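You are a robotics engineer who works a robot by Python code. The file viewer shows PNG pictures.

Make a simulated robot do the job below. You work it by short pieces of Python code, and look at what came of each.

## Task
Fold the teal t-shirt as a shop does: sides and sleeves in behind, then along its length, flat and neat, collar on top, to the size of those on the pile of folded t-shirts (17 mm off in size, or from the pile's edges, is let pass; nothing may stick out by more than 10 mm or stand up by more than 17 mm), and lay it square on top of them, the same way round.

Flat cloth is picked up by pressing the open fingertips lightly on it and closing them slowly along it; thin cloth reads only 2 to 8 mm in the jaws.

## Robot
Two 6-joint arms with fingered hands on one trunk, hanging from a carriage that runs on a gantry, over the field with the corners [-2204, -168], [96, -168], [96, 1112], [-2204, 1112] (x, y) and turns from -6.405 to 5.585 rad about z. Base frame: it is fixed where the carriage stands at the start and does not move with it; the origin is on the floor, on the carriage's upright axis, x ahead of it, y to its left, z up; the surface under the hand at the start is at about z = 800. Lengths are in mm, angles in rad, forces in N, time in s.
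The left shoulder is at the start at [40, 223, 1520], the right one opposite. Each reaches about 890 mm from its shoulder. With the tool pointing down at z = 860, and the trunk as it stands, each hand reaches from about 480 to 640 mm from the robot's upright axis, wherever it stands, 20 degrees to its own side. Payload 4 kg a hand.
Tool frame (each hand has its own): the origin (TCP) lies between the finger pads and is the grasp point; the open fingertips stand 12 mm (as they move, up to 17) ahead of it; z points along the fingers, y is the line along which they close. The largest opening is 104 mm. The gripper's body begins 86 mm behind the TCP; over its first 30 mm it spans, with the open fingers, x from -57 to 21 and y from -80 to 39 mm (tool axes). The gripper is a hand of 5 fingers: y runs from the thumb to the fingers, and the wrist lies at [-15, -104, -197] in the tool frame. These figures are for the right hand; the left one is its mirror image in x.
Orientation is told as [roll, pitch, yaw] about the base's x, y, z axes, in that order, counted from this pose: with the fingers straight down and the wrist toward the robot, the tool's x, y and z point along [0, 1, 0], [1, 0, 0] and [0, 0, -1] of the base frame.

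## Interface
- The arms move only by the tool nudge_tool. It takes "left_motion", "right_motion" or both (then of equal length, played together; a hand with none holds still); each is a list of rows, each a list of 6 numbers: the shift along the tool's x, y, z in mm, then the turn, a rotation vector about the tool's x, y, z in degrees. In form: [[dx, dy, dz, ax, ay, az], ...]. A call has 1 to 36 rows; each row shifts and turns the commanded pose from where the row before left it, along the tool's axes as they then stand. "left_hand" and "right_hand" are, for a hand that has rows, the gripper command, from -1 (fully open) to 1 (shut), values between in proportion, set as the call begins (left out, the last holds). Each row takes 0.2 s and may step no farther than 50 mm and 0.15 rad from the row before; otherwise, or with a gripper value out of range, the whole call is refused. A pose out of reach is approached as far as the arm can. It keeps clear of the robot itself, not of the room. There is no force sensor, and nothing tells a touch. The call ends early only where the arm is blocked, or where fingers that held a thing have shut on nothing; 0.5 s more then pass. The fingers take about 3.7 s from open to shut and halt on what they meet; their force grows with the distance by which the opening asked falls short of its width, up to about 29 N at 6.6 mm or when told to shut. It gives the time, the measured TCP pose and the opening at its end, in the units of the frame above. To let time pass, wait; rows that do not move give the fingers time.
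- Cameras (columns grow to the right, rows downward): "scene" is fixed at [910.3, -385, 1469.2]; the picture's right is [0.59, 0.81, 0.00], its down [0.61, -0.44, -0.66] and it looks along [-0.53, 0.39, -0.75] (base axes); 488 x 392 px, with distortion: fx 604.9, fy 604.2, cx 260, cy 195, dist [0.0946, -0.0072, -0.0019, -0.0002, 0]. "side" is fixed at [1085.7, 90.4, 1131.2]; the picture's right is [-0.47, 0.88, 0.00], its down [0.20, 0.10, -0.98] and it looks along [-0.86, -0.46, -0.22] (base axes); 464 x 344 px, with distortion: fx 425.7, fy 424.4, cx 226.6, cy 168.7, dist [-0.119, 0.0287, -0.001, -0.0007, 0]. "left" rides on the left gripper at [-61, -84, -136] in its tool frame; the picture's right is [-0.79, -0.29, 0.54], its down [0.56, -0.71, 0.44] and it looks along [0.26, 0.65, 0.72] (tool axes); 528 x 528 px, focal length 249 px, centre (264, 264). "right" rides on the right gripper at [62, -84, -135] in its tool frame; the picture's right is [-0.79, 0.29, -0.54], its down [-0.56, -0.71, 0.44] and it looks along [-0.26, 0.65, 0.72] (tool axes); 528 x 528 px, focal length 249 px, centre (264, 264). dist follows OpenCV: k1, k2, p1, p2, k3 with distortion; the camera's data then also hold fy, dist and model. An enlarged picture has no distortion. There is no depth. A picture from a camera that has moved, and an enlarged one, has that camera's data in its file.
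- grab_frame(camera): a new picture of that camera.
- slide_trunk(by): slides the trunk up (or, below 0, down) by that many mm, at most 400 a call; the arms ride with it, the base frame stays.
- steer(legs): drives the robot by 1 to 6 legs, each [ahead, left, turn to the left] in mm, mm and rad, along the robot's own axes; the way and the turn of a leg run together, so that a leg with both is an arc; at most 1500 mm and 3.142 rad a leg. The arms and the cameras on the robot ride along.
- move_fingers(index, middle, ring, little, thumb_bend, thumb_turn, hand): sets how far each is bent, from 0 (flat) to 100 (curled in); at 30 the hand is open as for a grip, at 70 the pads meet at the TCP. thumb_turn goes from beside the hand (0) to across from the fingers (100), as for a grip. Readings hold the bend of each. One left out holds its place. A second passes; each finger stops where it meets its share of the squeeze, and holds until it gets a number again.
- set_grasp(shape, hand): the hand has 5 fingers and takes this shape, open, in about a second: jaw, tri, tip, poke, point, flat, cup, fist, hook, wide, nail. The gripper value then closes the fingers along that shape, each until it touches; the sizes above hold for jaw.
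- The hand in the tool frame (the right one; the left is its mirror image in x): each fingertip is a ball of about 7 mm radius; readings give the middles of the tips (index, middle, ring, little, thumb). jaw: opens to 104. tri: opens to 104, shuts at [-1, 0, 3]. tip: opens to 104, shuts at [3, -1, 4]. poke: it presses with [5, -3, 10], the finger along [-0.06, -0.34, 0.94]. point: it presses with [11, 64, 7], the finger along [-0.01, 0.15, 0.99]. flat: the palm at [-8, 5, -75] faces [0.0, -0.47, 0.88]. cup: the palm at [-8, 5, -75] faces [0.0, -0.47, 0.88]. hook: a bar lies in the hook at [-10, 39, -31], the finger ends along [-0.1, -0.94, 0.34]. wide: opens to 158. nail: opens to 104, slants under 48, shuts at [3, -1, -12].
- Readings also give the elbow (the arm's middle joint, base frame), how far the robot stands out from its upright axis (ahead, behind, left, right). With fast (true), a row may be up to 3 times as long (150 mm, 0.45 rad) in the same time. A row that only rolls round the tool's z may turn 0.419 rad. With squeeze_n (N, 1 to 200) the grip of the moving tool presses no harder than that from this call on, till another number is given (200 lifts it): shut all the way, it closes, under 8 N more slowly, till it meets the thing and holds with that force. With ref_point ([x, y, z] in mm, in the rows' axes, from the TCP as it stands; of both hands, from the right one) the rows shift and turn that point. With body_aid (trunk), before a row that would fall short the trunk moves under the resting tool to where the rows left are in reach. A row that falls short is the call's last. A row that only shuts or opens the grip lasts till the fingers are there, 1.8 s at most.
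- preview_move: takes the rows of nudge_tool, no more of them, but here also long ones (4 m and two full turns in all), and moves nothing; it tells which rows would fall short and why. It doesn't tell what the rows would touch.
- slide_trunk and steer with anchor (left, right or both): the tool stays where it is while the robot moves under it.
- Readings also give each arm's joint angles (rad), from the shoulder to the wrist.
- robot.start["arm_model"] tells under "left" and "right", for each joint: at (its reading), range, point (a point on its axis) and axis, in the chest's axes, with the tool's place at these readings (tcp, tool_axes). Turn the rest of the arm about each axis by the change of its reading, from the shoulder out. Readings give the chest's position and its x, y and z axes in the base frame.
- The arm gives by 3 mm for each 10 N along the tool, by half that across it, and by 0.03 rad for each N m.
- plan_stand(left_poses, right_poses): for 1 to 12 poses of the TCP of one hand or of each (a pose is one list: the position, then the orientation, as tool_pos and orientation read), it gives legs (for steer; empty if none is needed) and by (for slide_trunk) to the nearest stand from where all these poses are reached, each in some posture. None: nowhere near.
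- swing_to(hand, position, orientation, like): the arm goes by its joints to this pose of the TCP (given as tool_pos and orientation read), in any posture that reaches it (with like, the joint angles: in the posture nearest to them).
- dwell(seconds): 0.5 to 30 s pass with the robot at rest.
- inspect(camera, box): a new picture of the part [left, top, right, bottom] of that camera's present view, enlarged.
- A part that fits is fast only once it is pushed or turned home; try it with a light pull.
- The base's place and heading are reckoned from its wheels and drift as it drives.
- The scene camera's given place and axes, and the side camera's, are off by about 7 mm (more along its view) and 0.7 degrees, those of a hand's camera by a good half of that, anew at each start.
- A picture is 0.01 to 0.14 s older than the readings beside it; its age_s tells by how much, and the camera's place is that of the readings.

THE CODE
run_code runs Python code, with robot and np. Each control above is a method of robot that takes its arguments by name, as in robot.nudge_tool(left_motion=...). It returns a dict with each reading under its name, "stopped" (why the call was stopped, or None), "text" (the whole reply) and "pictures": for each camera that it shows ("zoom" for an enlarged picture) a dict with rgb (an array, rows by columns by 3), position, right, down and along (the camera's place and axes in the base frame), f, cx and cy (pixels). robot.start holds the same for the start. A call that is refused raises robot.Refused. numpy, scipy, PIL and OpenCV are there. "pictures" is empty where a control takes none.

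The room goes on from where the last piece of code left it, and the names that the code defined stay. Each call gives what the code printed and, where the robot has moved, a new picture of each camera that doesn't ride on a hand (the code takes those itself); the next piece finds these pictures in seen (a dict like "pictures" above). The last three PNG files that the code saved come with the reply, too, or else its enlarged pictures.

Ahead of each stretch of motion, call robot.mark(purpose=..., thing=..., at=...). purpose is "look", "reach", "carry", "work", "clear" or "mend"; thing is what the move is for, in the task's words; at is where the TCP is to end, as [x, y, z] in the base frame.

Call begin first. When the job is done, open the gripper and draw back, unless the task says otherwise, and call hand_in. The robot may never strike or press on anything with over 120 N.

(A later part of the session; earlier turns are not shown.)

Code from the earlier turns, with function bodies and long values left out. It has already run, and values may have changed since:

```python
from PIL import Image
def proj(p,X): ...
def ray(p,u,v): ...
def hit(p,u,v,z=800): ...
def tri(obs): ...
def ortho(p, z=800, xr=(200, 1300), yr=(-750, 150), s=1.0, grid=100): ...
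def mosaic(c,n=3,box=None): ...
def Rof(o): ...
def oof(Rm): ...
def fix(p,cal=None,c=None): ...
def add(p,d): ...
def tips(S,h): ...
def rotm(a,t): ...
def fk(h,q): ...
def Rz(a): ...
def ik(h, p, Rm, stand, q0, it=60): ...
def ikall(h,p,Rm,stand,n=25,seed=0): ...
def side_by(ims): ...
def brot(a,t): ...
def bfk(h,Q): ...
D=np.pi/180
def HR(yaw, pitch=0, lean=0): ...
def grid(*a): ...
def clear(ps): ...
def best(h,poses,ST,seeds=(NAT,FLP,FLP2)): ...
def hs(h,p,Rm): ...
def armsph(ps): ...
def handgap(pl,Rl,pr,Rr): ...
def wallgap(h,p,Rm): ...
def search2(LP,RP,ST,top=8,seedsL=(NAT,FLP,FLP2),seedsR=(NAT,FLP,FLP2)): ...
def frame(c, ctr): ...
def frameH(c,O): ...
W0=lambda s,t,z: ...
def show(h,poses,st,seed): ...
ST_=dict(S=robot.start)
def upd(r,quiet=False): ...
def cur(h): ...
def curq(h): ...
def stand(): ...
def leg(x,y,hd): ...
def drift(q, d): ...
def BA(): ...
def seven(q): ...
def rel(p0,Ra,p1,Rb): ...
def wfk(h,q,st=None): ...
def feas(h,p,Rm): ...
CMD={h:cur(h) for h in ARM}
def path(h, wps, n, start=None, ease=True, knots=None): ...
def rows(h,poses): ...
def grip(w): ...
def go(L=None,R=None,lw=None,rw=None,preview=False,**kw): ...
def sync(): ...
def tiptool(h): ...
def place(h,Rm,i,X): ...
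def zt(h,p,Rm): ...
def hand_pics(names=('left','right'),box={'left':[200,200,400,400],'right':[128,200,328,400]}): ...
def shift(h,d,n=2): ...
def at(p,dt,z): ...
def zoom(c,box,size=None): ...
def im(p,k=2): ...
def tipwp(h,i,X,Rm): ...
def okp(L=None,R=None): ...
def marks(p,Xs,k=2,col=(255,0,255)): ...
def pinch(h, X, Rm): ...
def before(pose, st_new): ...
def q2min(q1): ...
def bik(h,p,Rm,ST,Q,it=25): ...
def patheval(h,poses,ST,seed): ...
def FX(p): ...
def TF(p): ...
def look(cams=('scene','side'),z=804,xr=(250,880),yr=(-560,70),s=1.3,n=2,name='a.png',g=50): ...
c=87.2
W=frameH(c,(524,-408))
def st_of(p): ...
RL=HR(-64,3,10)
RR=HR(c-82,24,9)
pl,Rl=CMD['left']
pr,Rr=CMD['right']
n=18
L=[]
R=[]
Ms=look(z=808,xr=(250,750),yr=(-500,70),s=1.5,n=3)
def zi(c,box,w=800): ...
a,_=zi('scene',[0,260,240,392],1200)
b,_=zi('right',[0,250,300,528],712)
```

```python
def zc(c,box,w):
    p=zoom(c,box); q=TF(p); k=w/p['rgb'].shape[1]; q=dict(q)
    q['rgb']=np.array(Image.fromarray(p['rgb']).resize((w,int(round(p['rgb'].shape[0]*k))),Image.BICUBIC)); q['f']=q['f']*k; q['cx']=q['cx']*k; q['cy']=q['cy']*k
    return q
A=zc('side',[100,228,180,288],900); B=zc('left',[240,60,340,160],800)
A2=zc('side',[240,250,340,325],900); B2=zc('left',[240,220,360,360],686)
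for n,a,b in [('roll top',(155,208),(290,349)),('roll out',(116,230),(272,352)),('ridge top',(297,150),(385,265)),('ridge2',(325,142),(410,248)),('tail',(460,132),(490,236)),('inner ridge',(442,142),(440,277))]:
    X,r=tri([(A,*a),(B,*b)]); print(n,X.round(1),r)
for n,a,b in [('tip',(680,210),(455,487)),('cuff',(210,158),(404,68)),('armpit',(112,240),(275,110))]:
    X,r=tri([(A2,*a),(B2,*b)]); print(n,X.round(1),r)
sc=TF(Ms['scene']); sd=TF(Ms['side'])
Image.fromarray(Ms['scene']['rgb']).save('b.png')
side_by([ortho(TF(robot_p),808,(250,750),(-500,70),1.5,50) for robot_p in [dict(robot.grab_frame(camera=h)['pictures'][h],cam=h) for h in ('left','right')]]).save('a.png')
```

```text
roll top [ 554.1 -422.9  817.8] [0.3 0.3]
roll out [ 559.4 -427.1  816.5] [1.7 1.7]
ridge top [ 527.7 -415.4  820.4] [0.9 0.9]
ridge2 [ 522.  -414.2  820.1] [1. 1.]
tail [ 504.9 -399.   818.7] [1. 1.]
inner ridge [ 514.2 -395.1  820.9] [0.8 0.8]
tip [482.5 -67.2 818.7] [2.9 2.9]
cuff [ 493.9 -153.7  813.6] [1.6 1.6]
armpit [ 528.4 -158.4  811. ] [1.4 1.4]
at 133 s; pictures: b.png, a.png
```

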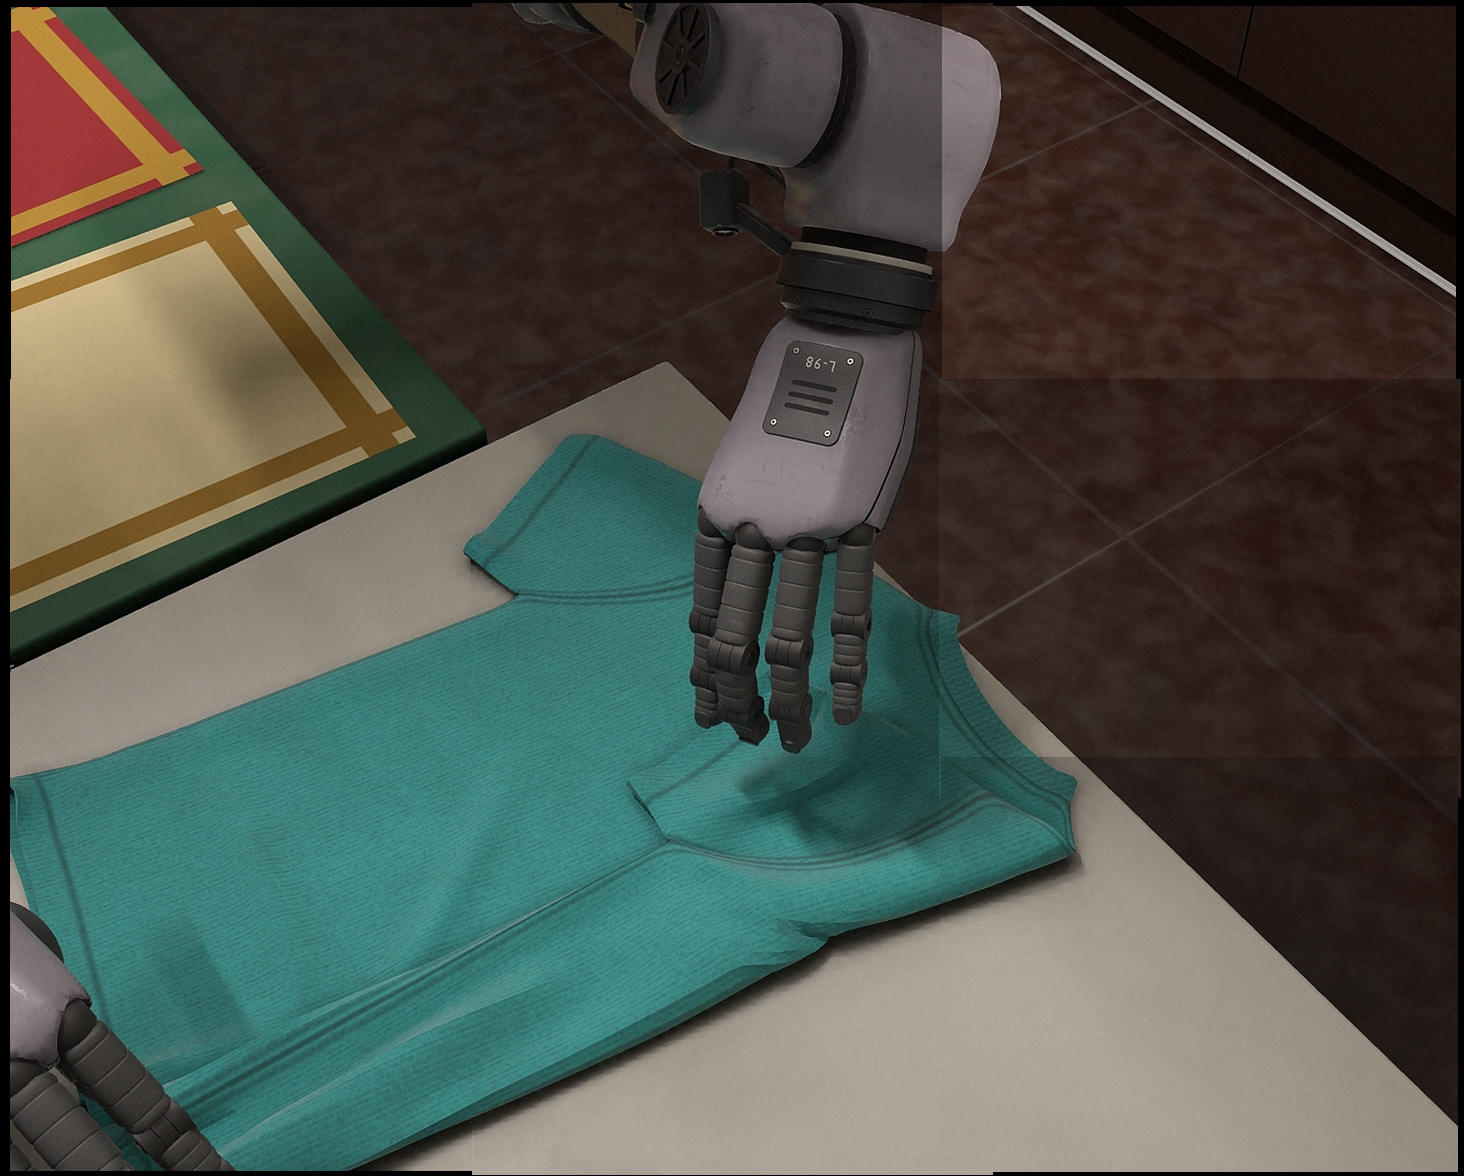

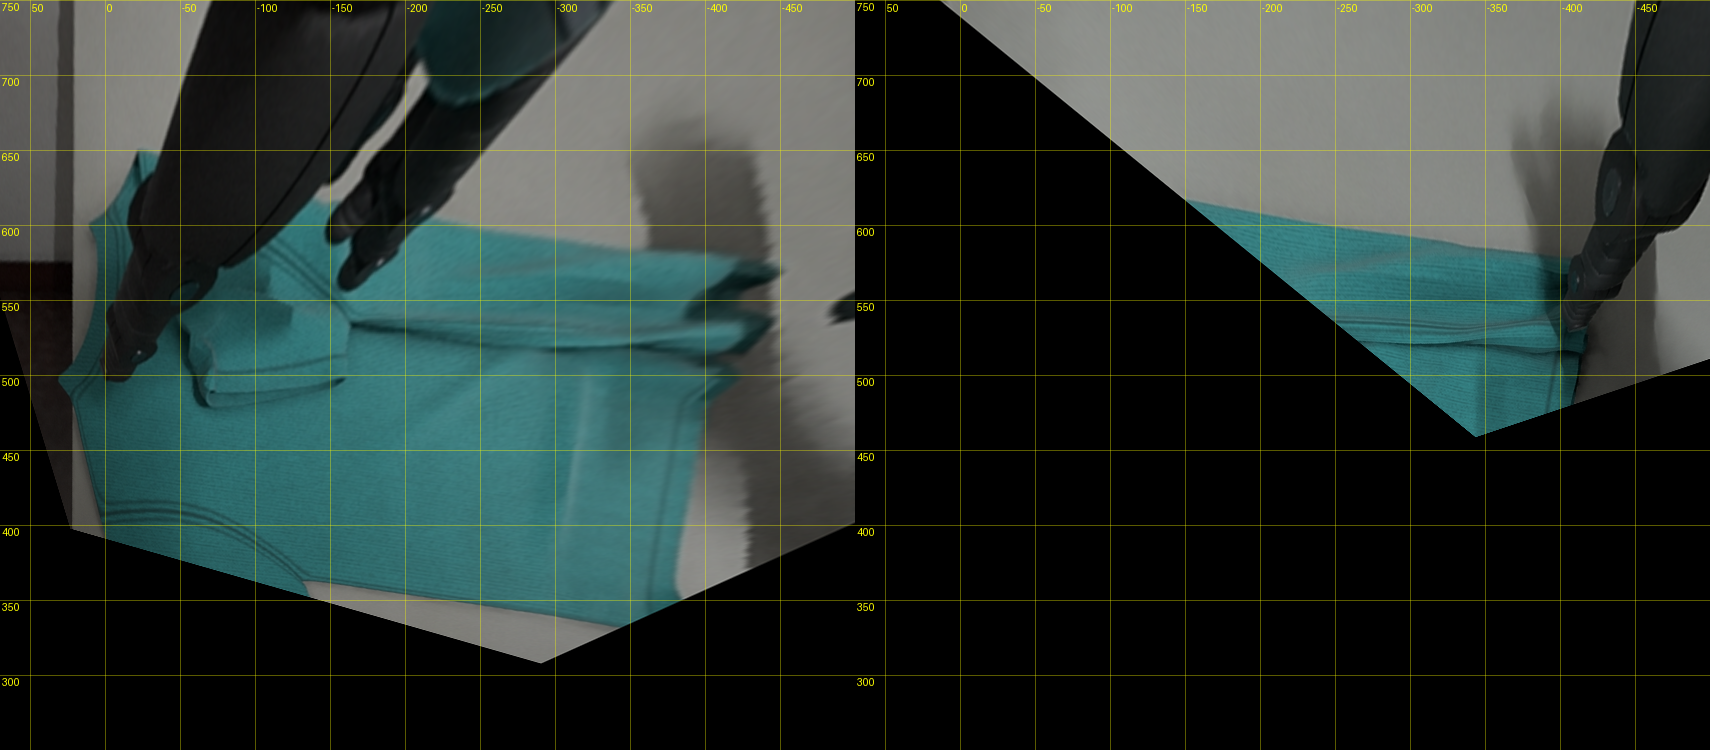

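```python
c=80.5; W=frameH(c,(484.7,-417.4))
def fingerpose(Rm,X,w):
    # TCP so that the point between index and middle tip centres is at X, at opening w
    return (np.asarray(X,float)-Rm@np.array([0,w/2+7.3,3.8]),Rm)
sync()
for yl in (-30,-40,-50):
    RL=HR(yl,-1.5,2)
    PL=fingerpose(RL,[546,-108,811.5],16)
    show('left',[PL],stand(),curq('left'))
for yr_,ln in ((c-90,0),(c-85,3),(c-80,3)):
    RR=HR(yr_,-1.5,ln)
    PR=fingerpose(RR,W(72,30,811.5),8)
    show('right',[(PR[0]+[0,0,30],HR(yr_,10,ln)),PR],stand(),curq('right')); print(wallgap('right',*PR))
print(ST_['S']['text'][:3000])
```

```text
l [ 533. -101.  816.] q [-0.16 -0.29  1.79 -0.08 -1.03 -0.42] err 0.0 marg -0.19 sv 93 cl 101
  l [534. -98. 816.] q [-0.14 -0.22  1.8   0.08 -1.11 -0.59] err 0.0 marg -0.07 sv 96 cl 101
  l [536. -96. 816.] q [-0.11 -0.16  1.8   0.22 -1.19 -0.74] err 0.0 marg 0.05 sv 96 cl 101
  r [ 550. -398.  846.] q [-0.05 -0.03  1.69 -2.86  0.82  3.  ] err 62.0 marg 0.00 sv 77 cl 105
  r [ 550. -398.  816.] q [ 0.06 -0.03  1.56 -2.86  1.    3.  ] err 72.2 marg 0.00 sv 87 cl 97
104.0663818769197
  r [ 549. -399.  846.] q [-0.03  0.03  1.63 -2.86  0.8   2.92] err 10.9 marg 0.00 sv 75 cl 84
  r [ 549. -399.  816.] q [ 0.08  0.01  1.5  -2.86  0.97  2.96] err 31.7 marg 0.00 sv 86 cl 81
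103.52821424686323
  r [ 549. -400.  846.] q [-0.02  0.06  1.59 -2.78  0.8   2.79] err 0.0 marg 0.08 sv 73 cl 73
  r [ 549. -400.  816.] q [ 0.09  0.03  1.47 -2.86  0.97  2.85] err 8.0 marg 0.00 sv 86 cl 73
93.85741052816513
time_s: 132.7
left_tool_pos: [497.3, -65.4, 861.7]
left_orientation: [0.175, -0.054, -1.121]
left_grip_width: 98.6
left_shape: jaw
left_bend: [30.0, 30.0, 30.0, 30.0, 34.0, 98.0]
left_fingertips: [[-10.7, 57.9, 3.9], [10.5, 58.9, 3.9], [31.3, 59.8, 0.2], [55.3, 55.3, -18.6], [-0.1, -60.4, 1.3]]
left_joint angles: [-0.281, -0.07, 0.0, 2.093, 0.4, -1.262, -0.997]
left_elbow: [112.0, 38.0, 1036.0]
right_tool_pos: [567.5, -395.4, 874.8]
right_orientation: [0.155, -0.421, 0.091]
right_grip_width: 103.7
right_shape: jaw
right_bend: [30.0, 30.0, 30.0, 31.0, 30.0, 98.0]
right_fingertips: [[11.2, 58.0, 3.6], [-10.3, 59.1, 3.8], [-31.0, 58.7, 1.0], [-55.3, 54.8, -18.6], [0.5, -59.6, 1.5]]
right_joint angles: [-0.038, 0.089, 0.0, 1.484, -2.232, 0.578, 2.335]
right_elbow: [89.0, -422.0, 1031.0]
left joints allow a turn about the tool's z of: [1.047, -0.349]
right joints allow a turn about the tool's z of: [0.349, -2.793]
trunk travel left (down, up): [-547.0, 253.0]
robot x, y, heading: [87.7, -162.4, -0.233]
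stands out: [590.0, 90.0, 320.0, 310.0]
chest position: [91.4, -162.2, 1374.4]
chest axes: [[0.9735, -0.2286, 0.0], [0.2286, 0.9735, 0.0], [0.0, 0.0, 1.0]]
at 133 s; pictures: none, as the robot has not moved
```

```python
ST=grid(np.arange(-120,97,36),[-165,-125,-85],np.arange(-35,16,7.5)*D,[1250,1300,1350,1400,1450])
print(len(ST))
LP={('sm',yl):[fingerpose(HR(yl,-1.5,2),[546,-108,811.5],16)] for yl in (-30,-40,-50)}
RP={('sm',dy,ln):[fingerpose(HR(c-90+dy,-1.5,ln),W(72,30,811.5),8)] for dy in (-10,0,10,20) for ln in (0,7)}
o=search2(LP,RP,ST,12)
print()
def nearL(dy,ln,pe):
    y=c-90+dy
    return [(W(-240,340,812),HR(y,0,ln)),(W(-190,340,900),HR(y,0,ln)),(W(-88,340,940),HR(y,pe/2,ln)),(W(10,340,900),HR(y,pe,ln)),(W(60,340,826),HR(y,pe,ln))]
def nearR(dy,ln,pe):
    y=c-90+dy
    return [(W(-150,18,812),HR(y,0,ln)),(W(-128,18,850),HR(y,0,ln)),(W(-88,18,865),HR(y,pe/2,ln)),(W(-45,18,850),HR(y,pe,ln)),(W(-25,18,824),HR(y,pe,ln))]
LP={(dy,ln,pe):nearL(dy,ln,pe) for dy in (-20,-35) for ln in (0,-10) for pe in (-10,-25)}
RP={(dy,ln,pe):nearR(dy,ln,pe) for dy in (0,15,30) for ln in (5,15) for pe in (-10,-25)}
o=search2(LP,RP,ST,20)
```

```text
735
1.71 ('sm', -50) ('sm', 20, 7) 334 233 [ -12. -165.   -5. 1450.] [ 0.4  0.   0.8 -2.5  0.8  1.9] [ 0.4 -0.1  0.8  0.3 -0.7 -0.4]
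1.55 ('sm', -50) ('sm', 10, 7) 273 223 [ -12. -165.   -5. 1450.] [ 0.4  0.   0.8 -2.5  0.8  1.9] [ 0.4 -0.1  0.9  0.1 -0.7 -0.1]
1.5 ('sm', -50) ('sm', -10, 7) 173 191 [ -12.  -165.     2.5 1450. ] [ 0.5 -0.1  0.6 -2.5  0.7  1.8] [ 0.3 -0.1  1.  -0.3 -0.6  0.6]
1.5 ('sm', -50) ('sm', 0, 0) 169 188 [ -12.  -165.     2.5 1450. ] [ 0.5 -0.1  0.6 -2.5  0.7  1.8] [ 0.3 -0.1  1.  -0.3 -0.7  0.4]
1.5 ('sm', -50) ('sm', 0, 7) 202 206 [ -12.  -165.     2.5 1450. ] [ 0.5 -0.1  0.6 -2.5  0.7  1.8] [ 0.3 -0.   1.  -0.1 -0.7  0.3]
1.5 ('sm', -50) ('sm', 10, 0) 195 205 [ -12.  -165.     2.5 1450. ] [ 0.5 -0.1  0.6 -2.5  0.7  1.8] [ 0.3 -0.   1.  -0.1 -0.7  0.1]
1.5 ('sm', -50) ('sm', 20, 0) 263 223 [ -12.  -165.     2.5 1450. ] [ 0.5 -0.1  0.6 -2.5  0.7  1.8] [ 0.3  0.   1.   0.1 -0.7 -0.2]
1.47 ('sm', -40) ('sm', 10, 7) 164 213 [ -48. -165.   -5. 1450.] [ 0.5  0.   0.6 -2.6  0.6  2.1] [ 0.6 -0.1  0.6  0.1 -0.5 -0.1]
1.42 ('sm', -40) ('sm', 20, 0) 152 211 [ -48. -165.   -5. 1450.] [ 0.5  0.   0.6 -2.6  0.6  2.1] [ 0.6 -0.1  0.5  0.1 -0.5 -0.3]
1.41 ('sm', -40) ('sm', 0, 7) 114 200 [ -48. -165.   -5. 1450.] [ 0.5  0.   0.6 -2.6  0.6  2.1] [ 0.5 -0.1  0.6 -0.1 -0.5  0.3]
1.4 ('sm', -50) ('sm', -10, 0) 143 173 [ -12. -125.   -5. 1450.] [ 0.4 -0.   0.7 -2.6  0.7  2. ] [ 0.4 -0.1  0.8 -0.5 -0.6  0.6]
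1.37 ('sm', -40) ('sm', 10, 0) 108 196 [ -48. -165.   -5. 1450.] [ 0.5  0.   0.6 -2.6  0.6  2.1] [ 0.6 -0.1  0.5 -0.1 -0.5  0. ]

1.34 (-35, -10, -10) (15, 15, -10) 180 264 [  24.  -125.   -12.5 1450. ] [-0.5  0.2  1.6 -2.3  0.7  2.2] [-0.2  0.2  1.4 -2.2  0.7  2.4]
1.28 (-35, -10, -10) (30, 5, -10) 142 250 [  60.  -125.   -12.5 1450. ] [-0.6  0.1  1.6 -2.2  0.7  2.1] [-0.3  0.2  1.5 -2.3  0.8  2.2]
1.25 (-35, -10, -25) (15, 15, -10) 64 260 [  24. -125.  -20. 1450.] [-0.6 -0.1  1.9  0.5 -0.8 -0.7] [-0.1  0.1  1.3 -2.3  0.8  2.3]
1.2 (-35, -10, -10) (15, 15, -25) 106 258 [  60. -165.   -5. 1450.] [-0.5  0.2  1.6 -2.2  0.8  2. ] [-0.4 -0.   1.8  0.4 -0.8 -0.3]
1.16 (-20, -10, -10) (15, 15, -10) 73 257 [ -12.  -165.   -12.5 1450. ] [-0.5 -0.   1.8  0.4 -0.8 -0.5] [-0.1  0.1  1.3 -2.4  0.7  2.5]
1.12 (-35, -10, -10) (30, 15, -25) 107 253 [  24.  -125.   -12.5 1450. ] [-0.5  0.2  1.6 -2.3  0.7  2.2] [-0.2  0.   1.6  0.6 -1.1 -0.7]
1.03 (-35, -10, -10) (0, 15, -10) 89 247 [  96.  -125.   -12.5 1450. ] [-0.7  0.1  1.6 -2.2  0.6  2.1] [-0.5 -0.1  1.8  0.3 -0.7 -0.2]
1.0 (-35, 0, -10) (15, 15, -10) 103 252 [ -12. -125.  -20. 1450.] [-0.5  0.2  1.6 -2.5  0.6  2.4] [-0.   0.1  1.2 -2.3  0.8  2.3]
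0.99 (-35, -10, -10) (0, 15, -25) 75 247 [  96.  -125.   -12.5 1450. ] [-0.7  0.1  1.6 -2.2  0.6  2.1] [-0.5 -0.1  1.8  0.3 -0.7 -0.2]
0.95 (-20, -10, -10) (30, 15, -10) 76 266 [ -84.  -165.   -12.5 1350. ] [-0.3 -0.   2.   0.3 -1.1 -0.3] [ 0.1  0.1  1.4 -2.4  1.1  2.5]
0.95 (-20, -10, -25) (30, 15, -10) 45 263 [ -48. -125.  -20. 1350.] [-0.5 -0.1  2.1  0.2 -1.  -0.2] [ 0.1  0.1  1.4 -2.4  1.2  2.4]
0.95 (-35, 0, -10) (30, 15, -10) 106 249 [ -84.  -165.   -12.5 1350. ] [-0.3 -0.   2.   0.3 -1.2 -0.6] [ 0.1  0.1  1.4 -2.4  1.1  2.5]
0.95 (-35, 0, -25) (30, 15, -10) 33 245 [  24. -165.  -20. 1450.] [-0.6 -0.   1.9  0.4 -0.7 -0.7] [-0.1  0.1  1.3 -2.3  0.9  2.1]
0.95 (-35, -10, -10) (30, 15, -10) 191 255 [ -84. -125.  -20. 1300.] [-0.4  0.1  2.2  0.5 -1.3 -0.3] [ 0.2  0.1  1.4 -2.4  1.3  2.5]
0.95 (-35, -10, -25) (30, 15, -10) 69 250 [  24. -125.  -20. 1450.] [-0.6 -0.1  1.9  0.5 -0.8 -0.7] [-0.   0.1  1.2 -2.2  1.   2.1]
0.94 (-35, -10, -10) (15, 5, -10) 74 246 [  96.  -85.  -20. 1450.] [-0.7  0.1  1.7 -2.3  0.6  2.2] [-0.3  0.2  1.5 -2.3  0.7  2.4]
0.93 (-20, 0, -10) (30, 15, -10) 21 248 [ -48. -165.  -20. 1400.] [-0.5 -0.1  2.   0.1 -0.8 -0.3] [ 0.1  0.   1.3 -2.4  1.1  2.3]
0.93 (-20, 0, -25) (30, 15, -10) 16 244 [ -48. -165.  -20. 1400.] [-0.5 -0.1  2.   0.1 -0.8 -0.3] [ 0.1  0.   1.3 -2.4  1.1  2.3]
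0.92 (-20, -10, -25) (15, 15, -10) 42 254 [  60. -165.  -20. 1450.] [-0.7 -0.1  1.9  0.4 -0.6 -0.4] [-0.3  0.1  1.4 -2.4  0.8  2.4]
0.92 (-35, 0, -25) (15, 15, -10) 31 237 [  60. -165.  -20. 1450.] [-0.7 -0.1  1.9  0.4 -0.7 -0.7] [-0.3  0.1  1.4 -2.4  0.8  2.4]
at 133 s; pictures: none, as the robot has not moved
```

```python
ST=grid(np.arange(-100,97,28),[-165,-145,-125],np.arange(-30,1,5)*D,[1350,1400,1450,1500])
qL,qR=curq('left'),curq('right')
def sc1(h,P,seed): return patheval(h,P,ST,seed)['score']
smL={yl:sc1('left',[fingerpose(HR(yl,-1.5,2),[546,-108,811.5],16)],qL) for yl in (-30,-40,-50)}
smR={(dy,ln):sc1('right',[fingerpose(HR(c-90+dy,-1.5,ln),W(72,30,811.5),8)],qR) for dy in (0,10,20) for ln in (4,9)}
fL={(dy,ln,pe):sc1('left',nearL(dy,ln,pe),qL) for dy in (-20,-35) for ln in (0,-10) for pe in (-10,-25)}
fR={(dy,ln,pe):sc1('right',nearR(dy,ln,pe),qR) for dy in (0,10,20,30) for ln in (8,15) for pe in (-10,-25)}
tot=np.minimum.reduce([np.max(list(d.values()),0) for d in (smL,smR,fL,fR)])
cnt=sum((np.array(list(d.values()))>0.3).sum(0) for d in (smL,smR,fL,fR))*(tot>0.3)
for i in np.argsort(-cnt)[:8]:
    print(ST[i]/[1,1,D,1],cnt[i],tot[i].round(2))
    for d in (smL,smR,fL,fR): print('    ',{k:round(float(v[i]),1) for k,v in d.items() if v[i]>0.3})
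```

```text
[  68. -165.  -15. 1500.] 22 1.07
     {-30: 0.4, -40: 0.9, -50: 1.3}
     {(0, 9): 0.7, (10, 4): 0.9, (10, 9): 1.0, (20, 4): 1.1, (20, 9): 0.9}
     {(-20, -10, -10): 1.0, (-20, -10, -25): 0.9, (-35, 0, -10): 0.6, (-35, -10, -10): 1.9, (-35, -10, -25): 1.0}
     {(10, 8, -10): 0.4, (10, 15, -10): 1.3, (10, 15, -25): 0.3, (20, 8, -10): 0.8, (20, 15, -10): 1.2, (20, 15, -25): 0.4, (30, 8, -10): 1.2, (30, 15, -10): 0.9, (30, 15, -25): 0.4}
[  96. -165.  -20. 1500.] 20 1.24
     {-30: 0.7, -40: 1.2, -50: 1.7}
     {(0, 9): 0.6, (10, 4): 0.8, (10, 9): 1.2, (20, 4): 1.3, (20, 9): 1.1}
     {(-20, -10, -10): 1.1, (-20, -10, -25): 1.1, (-35, 0, -10): 0.7, (-35, 0, -25): 0.5, (-35, -10, -10): 2.0, (-35, -10, -25): 1.9}
     {(0, 15, -10): 0.7, (10, 15, -10): 1.1, (20, 8, -10): 0.7, (20, 15, -10): 1.2, (30, 8, -10): 1.0, (30, 15, -10): 0.9}
[  96. -165.  -25. 1500.] 20 0.91
     {-30: 1.3, -40: 1.8, -50: 2.2}
     {(0, 9): 0.7, (10, 4): 0.9, (10, 9): 0.9, (20, 4): 0.9, (20, 9): 0.6}
     {(-20, -10, -10): 1.3, (-20, -10, -25): 1.3, (-35, 0, -10): 1.0, (-35, 0, -25): 1.0, (-35, -10, -10): 1.9, (-35, -10, -25): 1.9}
     {(0, 15, -10): 0.5, (10, 15, -10): 0.9, (20, 8, -10): 0.4, (20, 15, -10): 1.2, (30, 8, -10): 0.7, (30, 15, -10): 0.9}
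[  96. -165.  -15. 1500.] 20 1.08
     {-40: 0.6, -50: 1.1}
     {(0, 9): 0.6, (10, 4): 0.8, (10, 9): 1.3, (20, 4): 1.4, (20, 9): 1.3}
     {(-20, -10, -10): 0.7, (-20, -10, -25): 0.5, (-35, -10, -10): 1.6, (-35, -10, -25): 1.0}
     {(10, 8, -10): 0.4, (10, 15, -10): 1.3, (10, 15, -25): 0.4, (20, 8, -10): 0.9, (20, 15, -10): 1.2, (20, 15, -25): 0.5, (30, 8, -10): 1.3, (30, 15, -10): 0.9, (30, 15, -25): 0.5}
[  68. -145.  -20. 1500.] 20 0.76
     {-30: 0.6, -40: 1.0, -50: 1.5}
     {(0, 9): 0.8, (10, 4): 0.8, (10, 9): 0.5, (20, 4): 0.5}
     {(-20, -10, -10): 0.7, (-20, -10, -25): 0.7, (-35, 0, -10): 0.3, (-35, 0, -25): 0.3, (-35, -10, -10): 1.7, (-35, -10, -25): 1.6}
     {(0, 15, -10): 0.8, (10, 8, -10): 0.4, (10, 15, -10): 1.3, (20, 8, -10): 0.8, (20, 15, -10): 1.2, (30, 8, -10): 1.1, (30, 15, -10): 0.9}
[  68. -165.  -20. 1500.] 19 0.85
     {-30: 1.0, -40: 1.5, -50: 1.9}
     {(0, 9): 0.9, (10, 4): 0.9, (10, 9): 0.6, (20, 4): 0.6}
     {(-20, -10, -10): 1.4, (-20, -10, -25): 1.4, (-35, 0, -10): 1.1, (-35, 0, -25): 1.0, (-35, -10, -10): 2.2, (-35, -10, -25): 1.8}
     {(0, 15, -10): 0.5, (10, 15, -10): 1.0, (20, 8, -10): 0.6, (20, 15, -10): 1.2, (30, 8, -10): 0.9, (30, 15, -10): 0.9}
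[  68. -145.  -15. 1500.] 19 0.87
     {-40: 0.5, -50: 0.9}
     {(0, 9): 1.0, (10, 4): 1.1, (10, 9): 1.0, (20, 4): 1.0, (20, 9): 0.8}
     {(-35, -10, -10): 1.2, (-35, -10, -25): 0.7}
     {(0, 15, -10): 0.4, (10, 8, -10): 0.6, (10, 15, -10): 1.4, (10, 15, -25): 0.5, (20, 8, -10): 1.1, (20, 15, -10): 1.2, (20, 15, -25): 0.6, (30, 8, -10): 1.4, (30, 15, -10): 0.9, (30, 15, -25): 0.6}
[  96. -145.  -20. 1500.] 19 1.2
     {-30: 0.3, -40: 0.8, -50: 1.2}
     {(0, 9): 1.0, (10, 4): 1.1, (10, 9): 1.1, (20, 4): 1.2, (20, 9): 1.1}
     {(-35, -10, -10): 1.4, (-35, -10, -25): 1.2}
     {(0, 15, -10): 0.8, (10, 8, -10): 0.5, (10, 15, -10): 1.4, (20, 8, -10): 0.9, (20, 15, -10): 1.2, (20, 15, -25): 0.3, (30, 8, -10): 1.2, (30, 15, -10): 0.9, (30, 15, -25): 0.3}
at 133 s; pictures: none, as the robot has not moved
```

```python
s0=stand()
ST=np.array([[s0[0],s0[1],hd*D,z] for hd in (s0[2]/D,-20) for z in (1480,1510,1540,1570)])
smL={yl:sc1('left',[fingerpose(HR(yl,-1.5,2),[546,-108,811.5],16)],qL) for yl in (-30,-40,-50)}
smR={(dy,ln):sc1('right',[fingerpose(HR(c-90+dy,-1.5,ln),W(72,30,811.5),8)],qR) for dy in (0,10,20) for ln in (4,9)}
fL={(dy,ln,pe):sc1('left',nearL(dy,ln,pe),qL) for dy in (-10,-20,-35) for ln in (0,-10) for pe in (-10,-25)}
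fR={(dy,ln,pe):sc1('right',nearR(dy,ln,pe),qR) for dy in (0,10,20) for ln in (8,15) for pe in (-10,-25)}
for i in range(len(ST)):
    print(ST[i]/[1,1,D,1],patheval('left',[cur('left')],ST,qL)['score'][i].round(1),patheval('right',[cur('right')],ST,qR)['score'][i].round(1))
    for d in (smL,smR,fL,fR): print('    ',{k:round(float(v[i]),1) for k,v in d.items() if v[i]>0.3})
```

```text
[  91.4   -162.2    -13.215 1480.   ] 1.5 1.1
     {-40: 0.3, -50: 0.8}
     {(0, 9): 0.4, (10, 4): 0.6, (10, 9): 1.5, (20, 4): 1.5, (20, 9): 1.5}
     {(-20, -10, -10): 0.3, (-35, -10, -10): 1.1, (-35, -10, -25): 0.5}
     {(10, 8, -10): 0.5, (10, 15, -10): 1.0, (10, 15, -25): 0.4, (20, 8, -10): 0.9, (20, 15, -10): 1.2, (20, 15, -25): 0.6}
[  91.4   -162.2    -13.215 1510.   ] 1.6 1.1
     {-40: 0.5, -50: 0.9}
     {(0, 9): 0.9, (10, 4): 1.1, (10, 9): 1.1, (20, 4): 1.2, (20, 9): 1.2}
     {(-20, -10, -10): 0.5, (-35, -10, -10): 1.2, (-35, -10, -25): 0.7}
     {(10, 8, -10): 0.6, (10, 15, -10): 1.2, (10, 15, -25): 0.6, (20, 8, -10): 1.1, (20, 15, -10): 1.2, (20, 15, -25): 0.7}
[  91.4   -162.2    -13.215 1540.   ] 1.6 1.2
     {-40: 0.6, -50: 1.0}
     {(0, 4): 0.3, (0, 9): 0.4, (10, 4): 0.4, (10, 9): 0.4, (20, 4): 0.4}
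     {(-20, -10, -10): 0.7, (-35, -10, -10): 1.3}
     {(0, 15, -10): 0.7, (10, 8, -10): 0.8, (10, 15, -10): 1.1, (10, 15, -25): 0.7, (20, 8, -10): 1.1, (20, 15, -10): 1.2, (20, 15, -25): 0.7}
[  91.4   -162.2    -13.215 1570.   ] 1.7 0.9
     {-30: 0.4, -40: 0.7, -50: 1.1}
     {}
     {(-10, -10, -10): 0.3, (-20, -10, -10): 0.3, (-35, 0, -10): 0.4}
     {(0, 15, -10): 0.7, (10, 8, -10): 0.7, (10, 15, -10): 1.0, (10, 15, -25): 0.8, (20, 8, -10): 1.0, (20, 15, -10): 1.1}
[  91.4 -162.2  -20.  1480. ] 2.3 1.0
     {-30: 0.6, -40: 1.1, -50: 1.6}
     {(10, 4): 0.5, (10, 9): 1.3, (20, 4): 1.4, (20, 9): 1.5}
     {(-20, -10, -10): 0.9, (-20, -10, -25): 0.9, (-35, 0, -10): 0.5, (-35, 0, -25): 0.4, (-35, -10, -10): 1.9, (-35, -10, -25): 1.8}
     {(0, 15, -10): 0.5, (10, 15, -10): 1.0, (20, 8, -10): 0.6, (20, 15, -10): 1.2}
[  91.4 -162.2  -20.  1510. ] 2.3 0.8
     {-30: 0.8, -40: 1.2, -50: 1.7}
     {(0, 9): 0.9, (10, 4): 1.0, (10, 9): 0.8, (20, 4): 0.9, (20, 9): 0.7}
     {(-10, -10, -10): 0.3, (-10, -10, -25): 0.3, (-20, -10, -10): 1.1, (-20, -10, -25): 1.1, (-35, 0, -10): 0.7, (-35, 0, -25): 0.6, (-35, -10, -10): 2.0, (-35, -10, -25): 1.8}
     {(0, 15, -10): 0.7, (10, 8, -10): 0.3, (10, 15, -10): 1.2, (20, 8, -10): 0.8, (20, 15, -10): 1.2}
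[  91.4 -162.2  -20.  1540. ] 2.3 0.8
     {-30: 0.9, -40: 1.3, -50: 1.7}
     {}
     {(-10, -10, -10): 0.5, (-10, -10, -25): 0.5, (-20, -10, -10): 1.2, (-20, -10, -25): 1.2, (-35, 0, -10): 0.9, (-35, 0, -25): 0.7, (-35, -10, -10): 1.8, (-35, -10, -25): 1.0}
     {(0, 15, -10): 0.9, (10, 8, -10): 0.5, (10, 15, -10): 1.2, (20, 8, -10): 1.0, (20, 15, -10): 1.2}
[  91.4 -162.2  -20.  1570. ] 2.1 -1.0
     {-30: 1.0, -40: 1.4, -50: 1.8}
     {}
     {(-10, -10, -10): 0.7, (-20, -10, -10): 1.2, (-35, 0, -10): 1.0, (-35, -10, -10): 0.9}
     {(0, 15, -10): 0.8, (10, 8, -10): 0.8, (10, 15, -10): 0.8, (20, 8, -10): 0.9, (20, 15, -10): 0.4}
at 133 s; pictures: none, as the robot has not moved
```

```python
RL=HR(-40,-1.5,2); RR=HR(c-90+10,-1.5,4)
PL=fingerpose(RL,[545,-112,811.8],16); PR=fingerpose(RR,W(73,30,811.8),10)
robot.mark(purpose='reach',thing='teal t-shirt: puckers on the folded far side',at=list(PR[0]))
r=upd(robot.slide_trunk(by=135,anchor='both')); sync()
L=path('left',[(PL[0]+[0,0,28],RL)],14); R=path('right',[(PR[0]+[0,0,34],RR)],14)
if okp(L+[PL],R+[(PR[0]+[0,0,10],RR)]): go(L,R,lw=16,rw=10)
side_by(hand_pics(box={'left':[160,160,400,400],'right':[128,160,368,400]})).save('d.png')
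```

```text
t 135.2 stopped None base [87.7, -162.4, -0.233] chest [91.4, -162.2, 1509.3] hd -13.21
  left [498.0, -64.9, 861.2] [ 10.   -3.  -64.2] w 98.6 q [-0.22 -0.03  1.62  0.53 -0.89 -1.19]
  right [568.8, -395.1, 875.2] [  8.9 -24.1   5.2] w 103.7 q [ 0.09 -0.04  0.83 -1.35  0.39  1.23]
t 138.5 stopped None base [87.7, -162.4, -0.233] chest [91.4, -162.1, 1509.2] hd -13.21
  left [533.1, -103.1, 844.7] [  1.6   1.6 -39.7] w 16.6 q [-0.08 -0.17  1.4   0.15 -0.77 -0.61]
  right [549.2, -400.2, 850.2] [4.2 1.2 0.6] w 9.6 q [ 0.17  0.03  1.   -2.74  0.61  2.66]
   left meas-cmd [-0.2 -0.8  0.7] [-0.2  0.3  0.3] tips [[540.4, -118.0, 840.2], [550.8, -104.6, 840.3], [561.7, -91.6, 844.7], [520.8, -93.5, 842.1]]
   right meas-cmd [-0.3  0.   0.3] [ 0.2 -0.3  0.1] tips [[561.3, -393.0, 846.6], [561.6, -409.9, 845.1], [562.2, -426.8, 847.3], [536.5, -401.5, 848.1]]
at 138 s; pictures: scene, side, d.png
```

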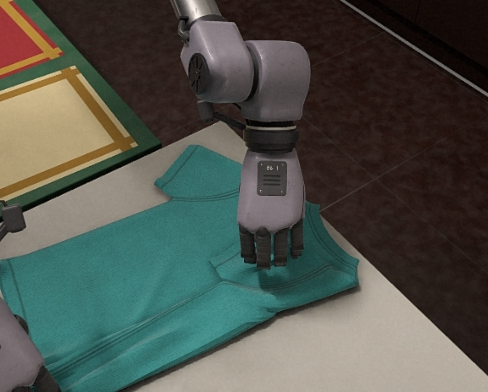

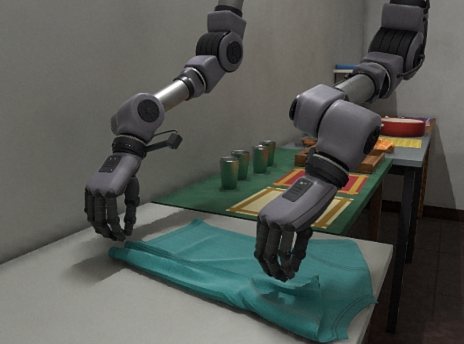

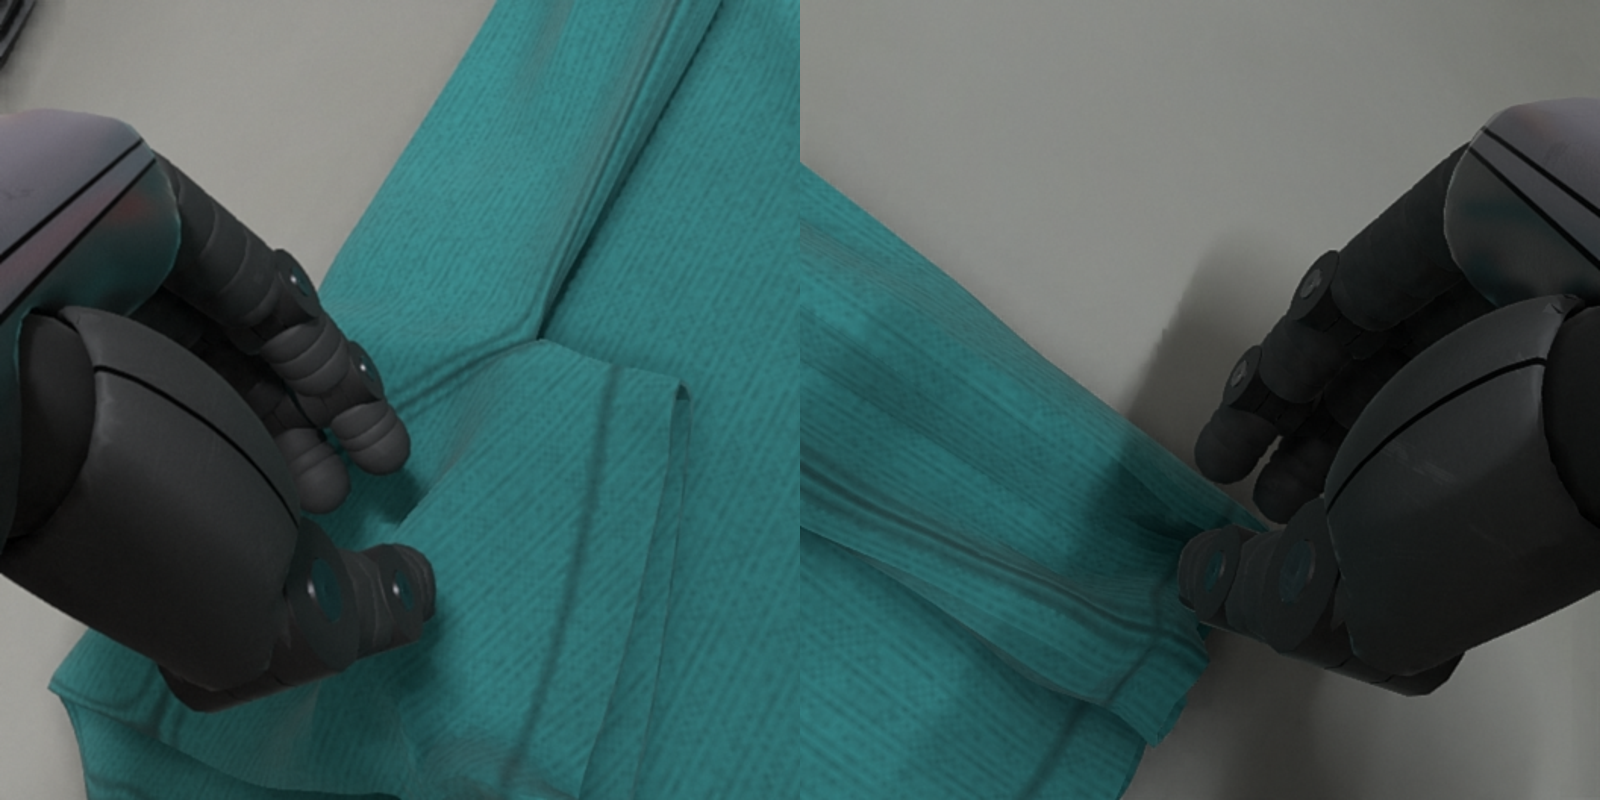

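```python
L=path('left',[(PL[0]+[0,0,-0.3],RL)],5); R=path('right',[(PR[0]+[1,11,-0.3],RR)],5)
go(L,R)
robot.mark(purpose='work',thing='teal t-shirt: smooth the folded far side',at=list(R[-1][0]))
r=upd(robot.move_fingers(thumb_bend=32,hand='right')); print(tips(r,'right').round(1).tolist(), r['right_bend'])
r=upd(robot.move_fingers(thumb_bend=31,hand='left')); print(tips(r,'left').round(1).tolist(), r['left_bend'])
side_by(hand_pics(box={'left':[160,160,420,420],'right':[108,160,368,420]})).save('d.png')
Ms=look(z=808,xr=(250,750),yr=(-500,70),s=1.5,n=3)
Image.fromarray(Ms['side']['rgb']).crop((150,550,1250,1032)).save('c.png')
```

```text
t 139.9 stopped None base [87.7, -162.4, -0.233] chest [91.5, -162.3, 1509.3] hd -13.21
  left [533.4, -102.8, 816.3] [  1.7   1.6 -39.8] w 16.6 q [-0.04 -0.15  1.27  0.18 -0.68 -0.64]
  right [550.7, -389.9, 816.8] [4.1 1.1 0.6] w 9.6 q [ 0.23  0.    0.78 -2.66  0.45  2.55]
   left meas-cmd [ 0.1 -0.5  0.6] [-0.1  0.3  0.2] tips [[540.7, -117.7, 811.8], [551.1, -104.4, 811.9], [562.0, -91.4, 816.4], [521.2, -93.1, 813.7]]
   right meas-cmd [ 0.2 -0.7  1.2] [ 0.1 -0.4  0.1] tips [[562.8, -382.7, 813.2], [563.1, -399.6, 811.7], [563.7, -416.6, 813.9], [538.0, -391.2, 814.7]]
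t 141.0 stopped None base [87.7, -162.4, -0.233] chest [91.5, -162.2, 1509.2] hd -13.21
  left [533.3, -102.8, 816.5] [  1.7   1.6 -39.8] w 16.6 q [-0.04 -0.15  1.27  0.18 -0.68 -0.64]
  right [550.4, -389.5, 816.5] [4.1 1.1 0.6] w 54.1 q [ 0.23  0.    0.78 -2.67  0.45  2.55]
[[562.5, -382.3, 812.9], [562.8, -399.2, 811.4], [563.4, -416.2, 813.6], [564.0, -436.6, 825.1], [494.3, -397.2, 814.6]] [66.0, 67.0, 65.0, 66.0, 35.0, 100.0]
t 141.9 stopped None base [87.7, -162.4, -0.233] chest [91.5, -162.2, 1509.2] hd -13.21
  left [533.3, -102.8, 816.4] [  1.7   1.6 -39.8] w 57.3 q [-0.04 -0.15  1.27  0.18 -0.68 -0.64]
  right [550.4, -389.6, 816.5] [4.1 1.1 0.6] w 54.4 q [ 0.23  0.    0.78 -2.66  0.45  2.55]
[[540.6, -117.7, 811.9], [551.0, -104.4, 812.0], [561.9, -91.4, 816.5], [575.8, -77.1, 830.1], [494.6, -62.2, 816.1]] [64.0, 64.0, 64.0, 64.0, 34.0, 100.0]
at 142 s; pictures: scene, side, d.png, a.png, c.png
```

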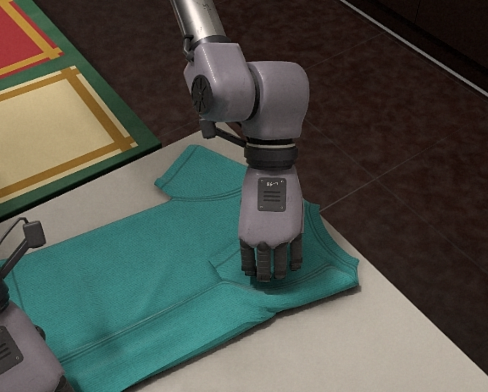

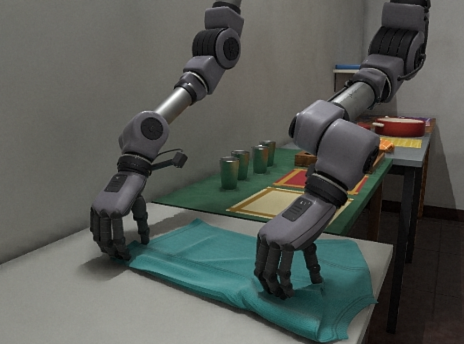

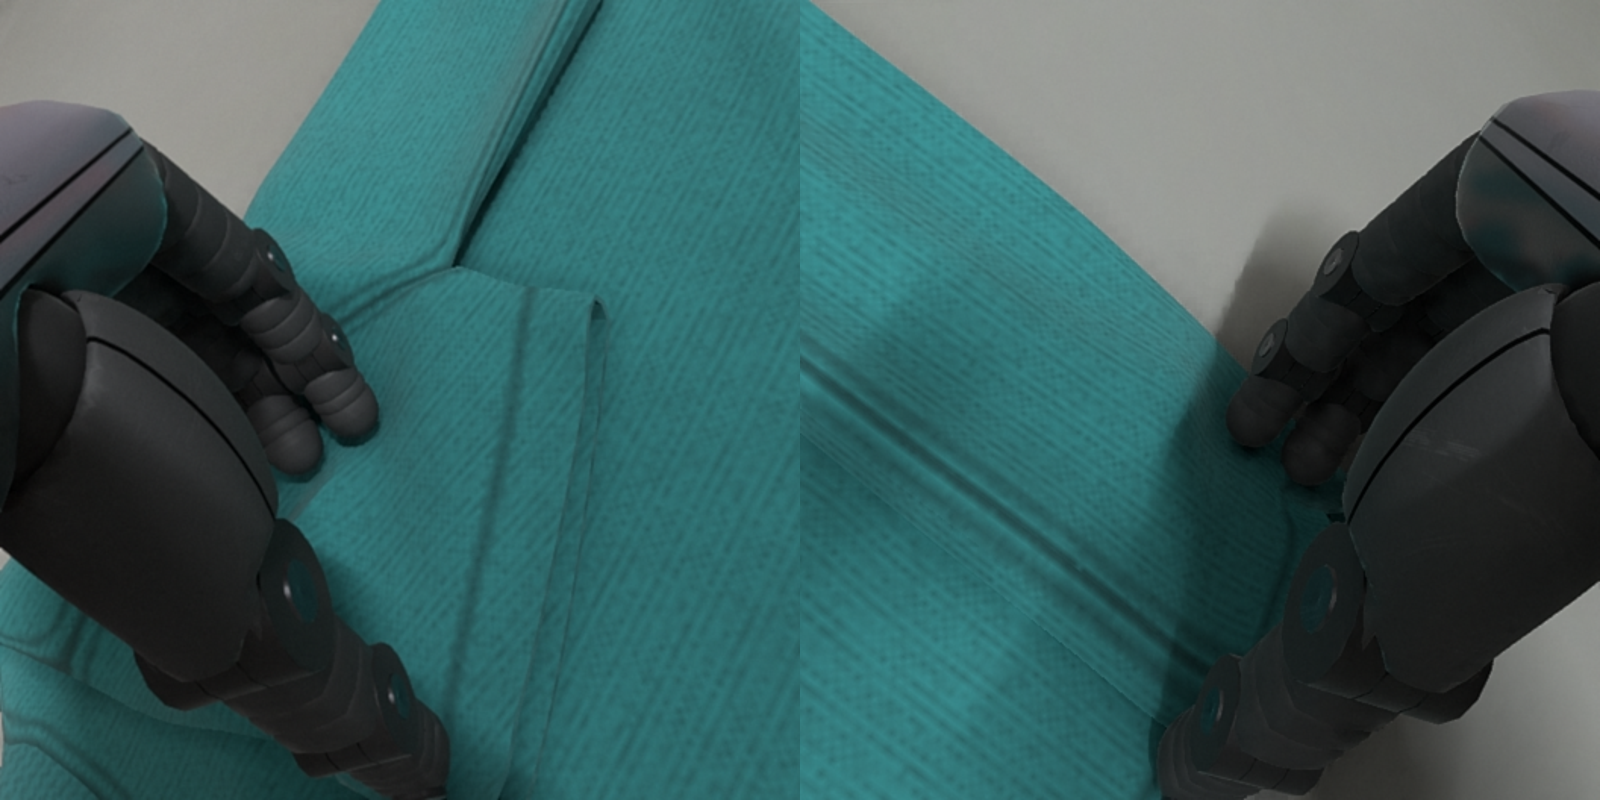

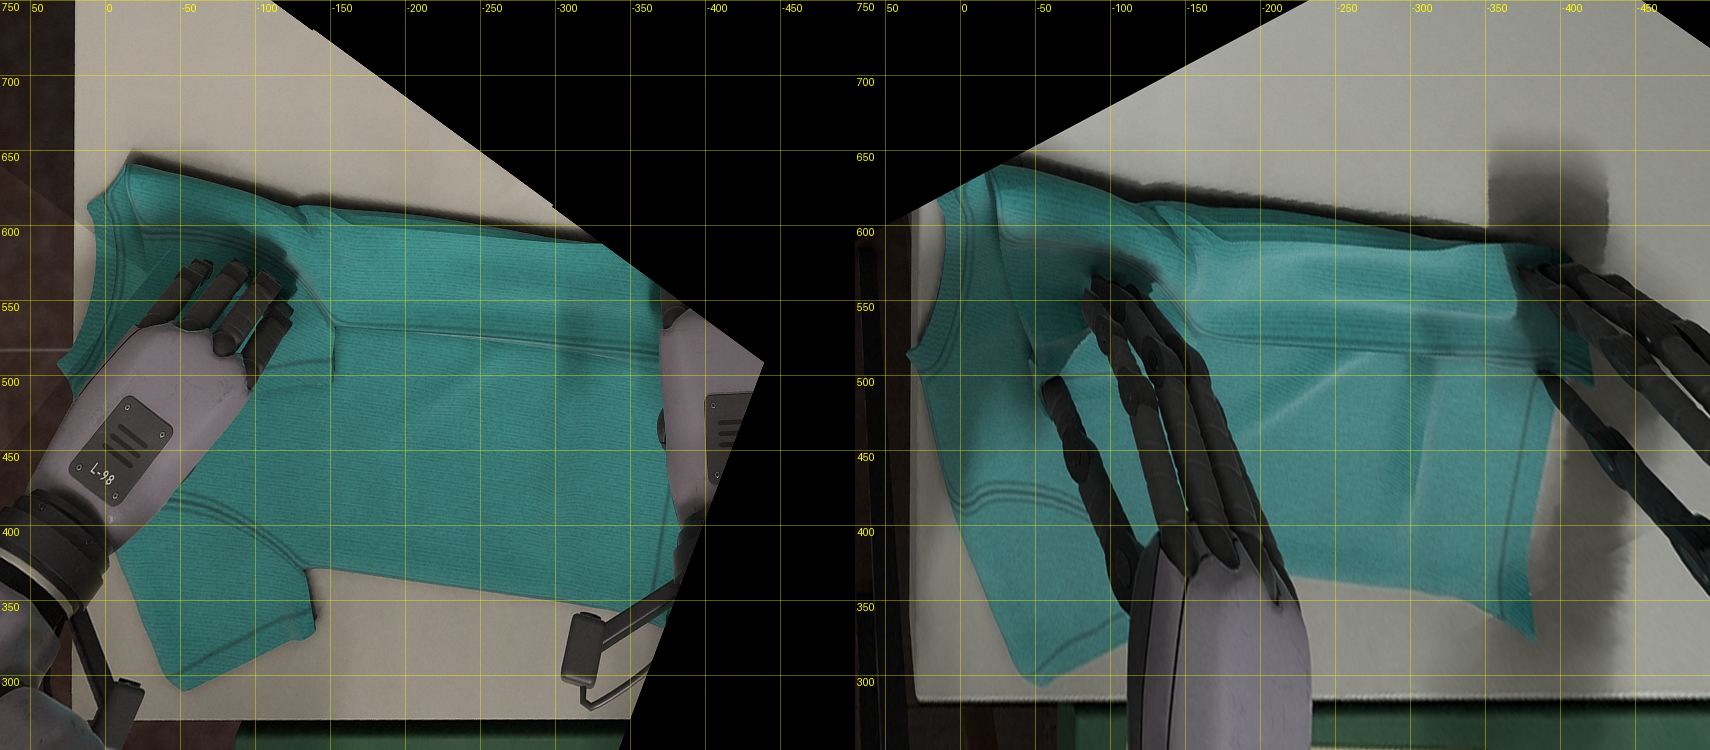

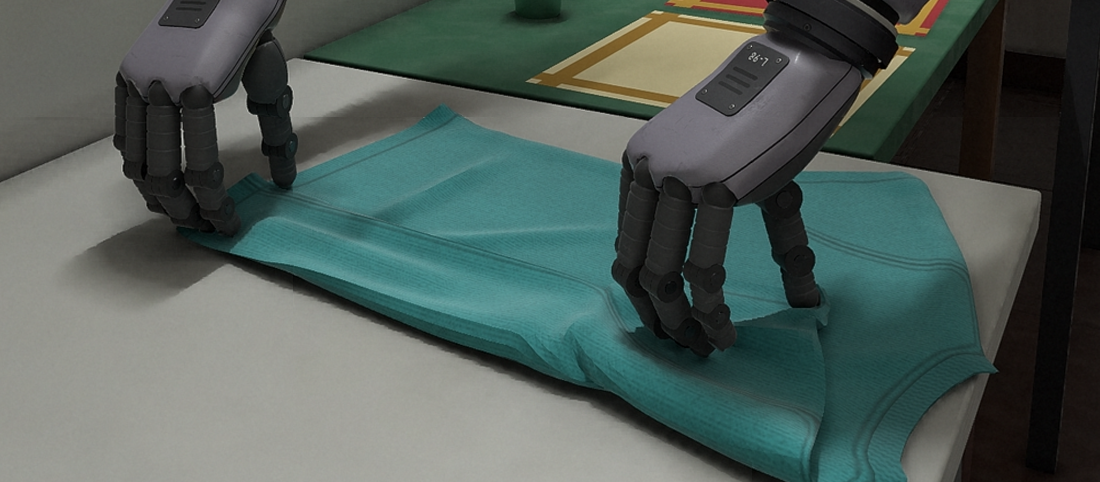

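```python
a,_=zi('side',[280,255,345,310],800); b,_=zi('left',[190,340,370,528],700)
side_by([a,b]).save('a.png')
```

```text
at 142 s; pictures: a.png
```

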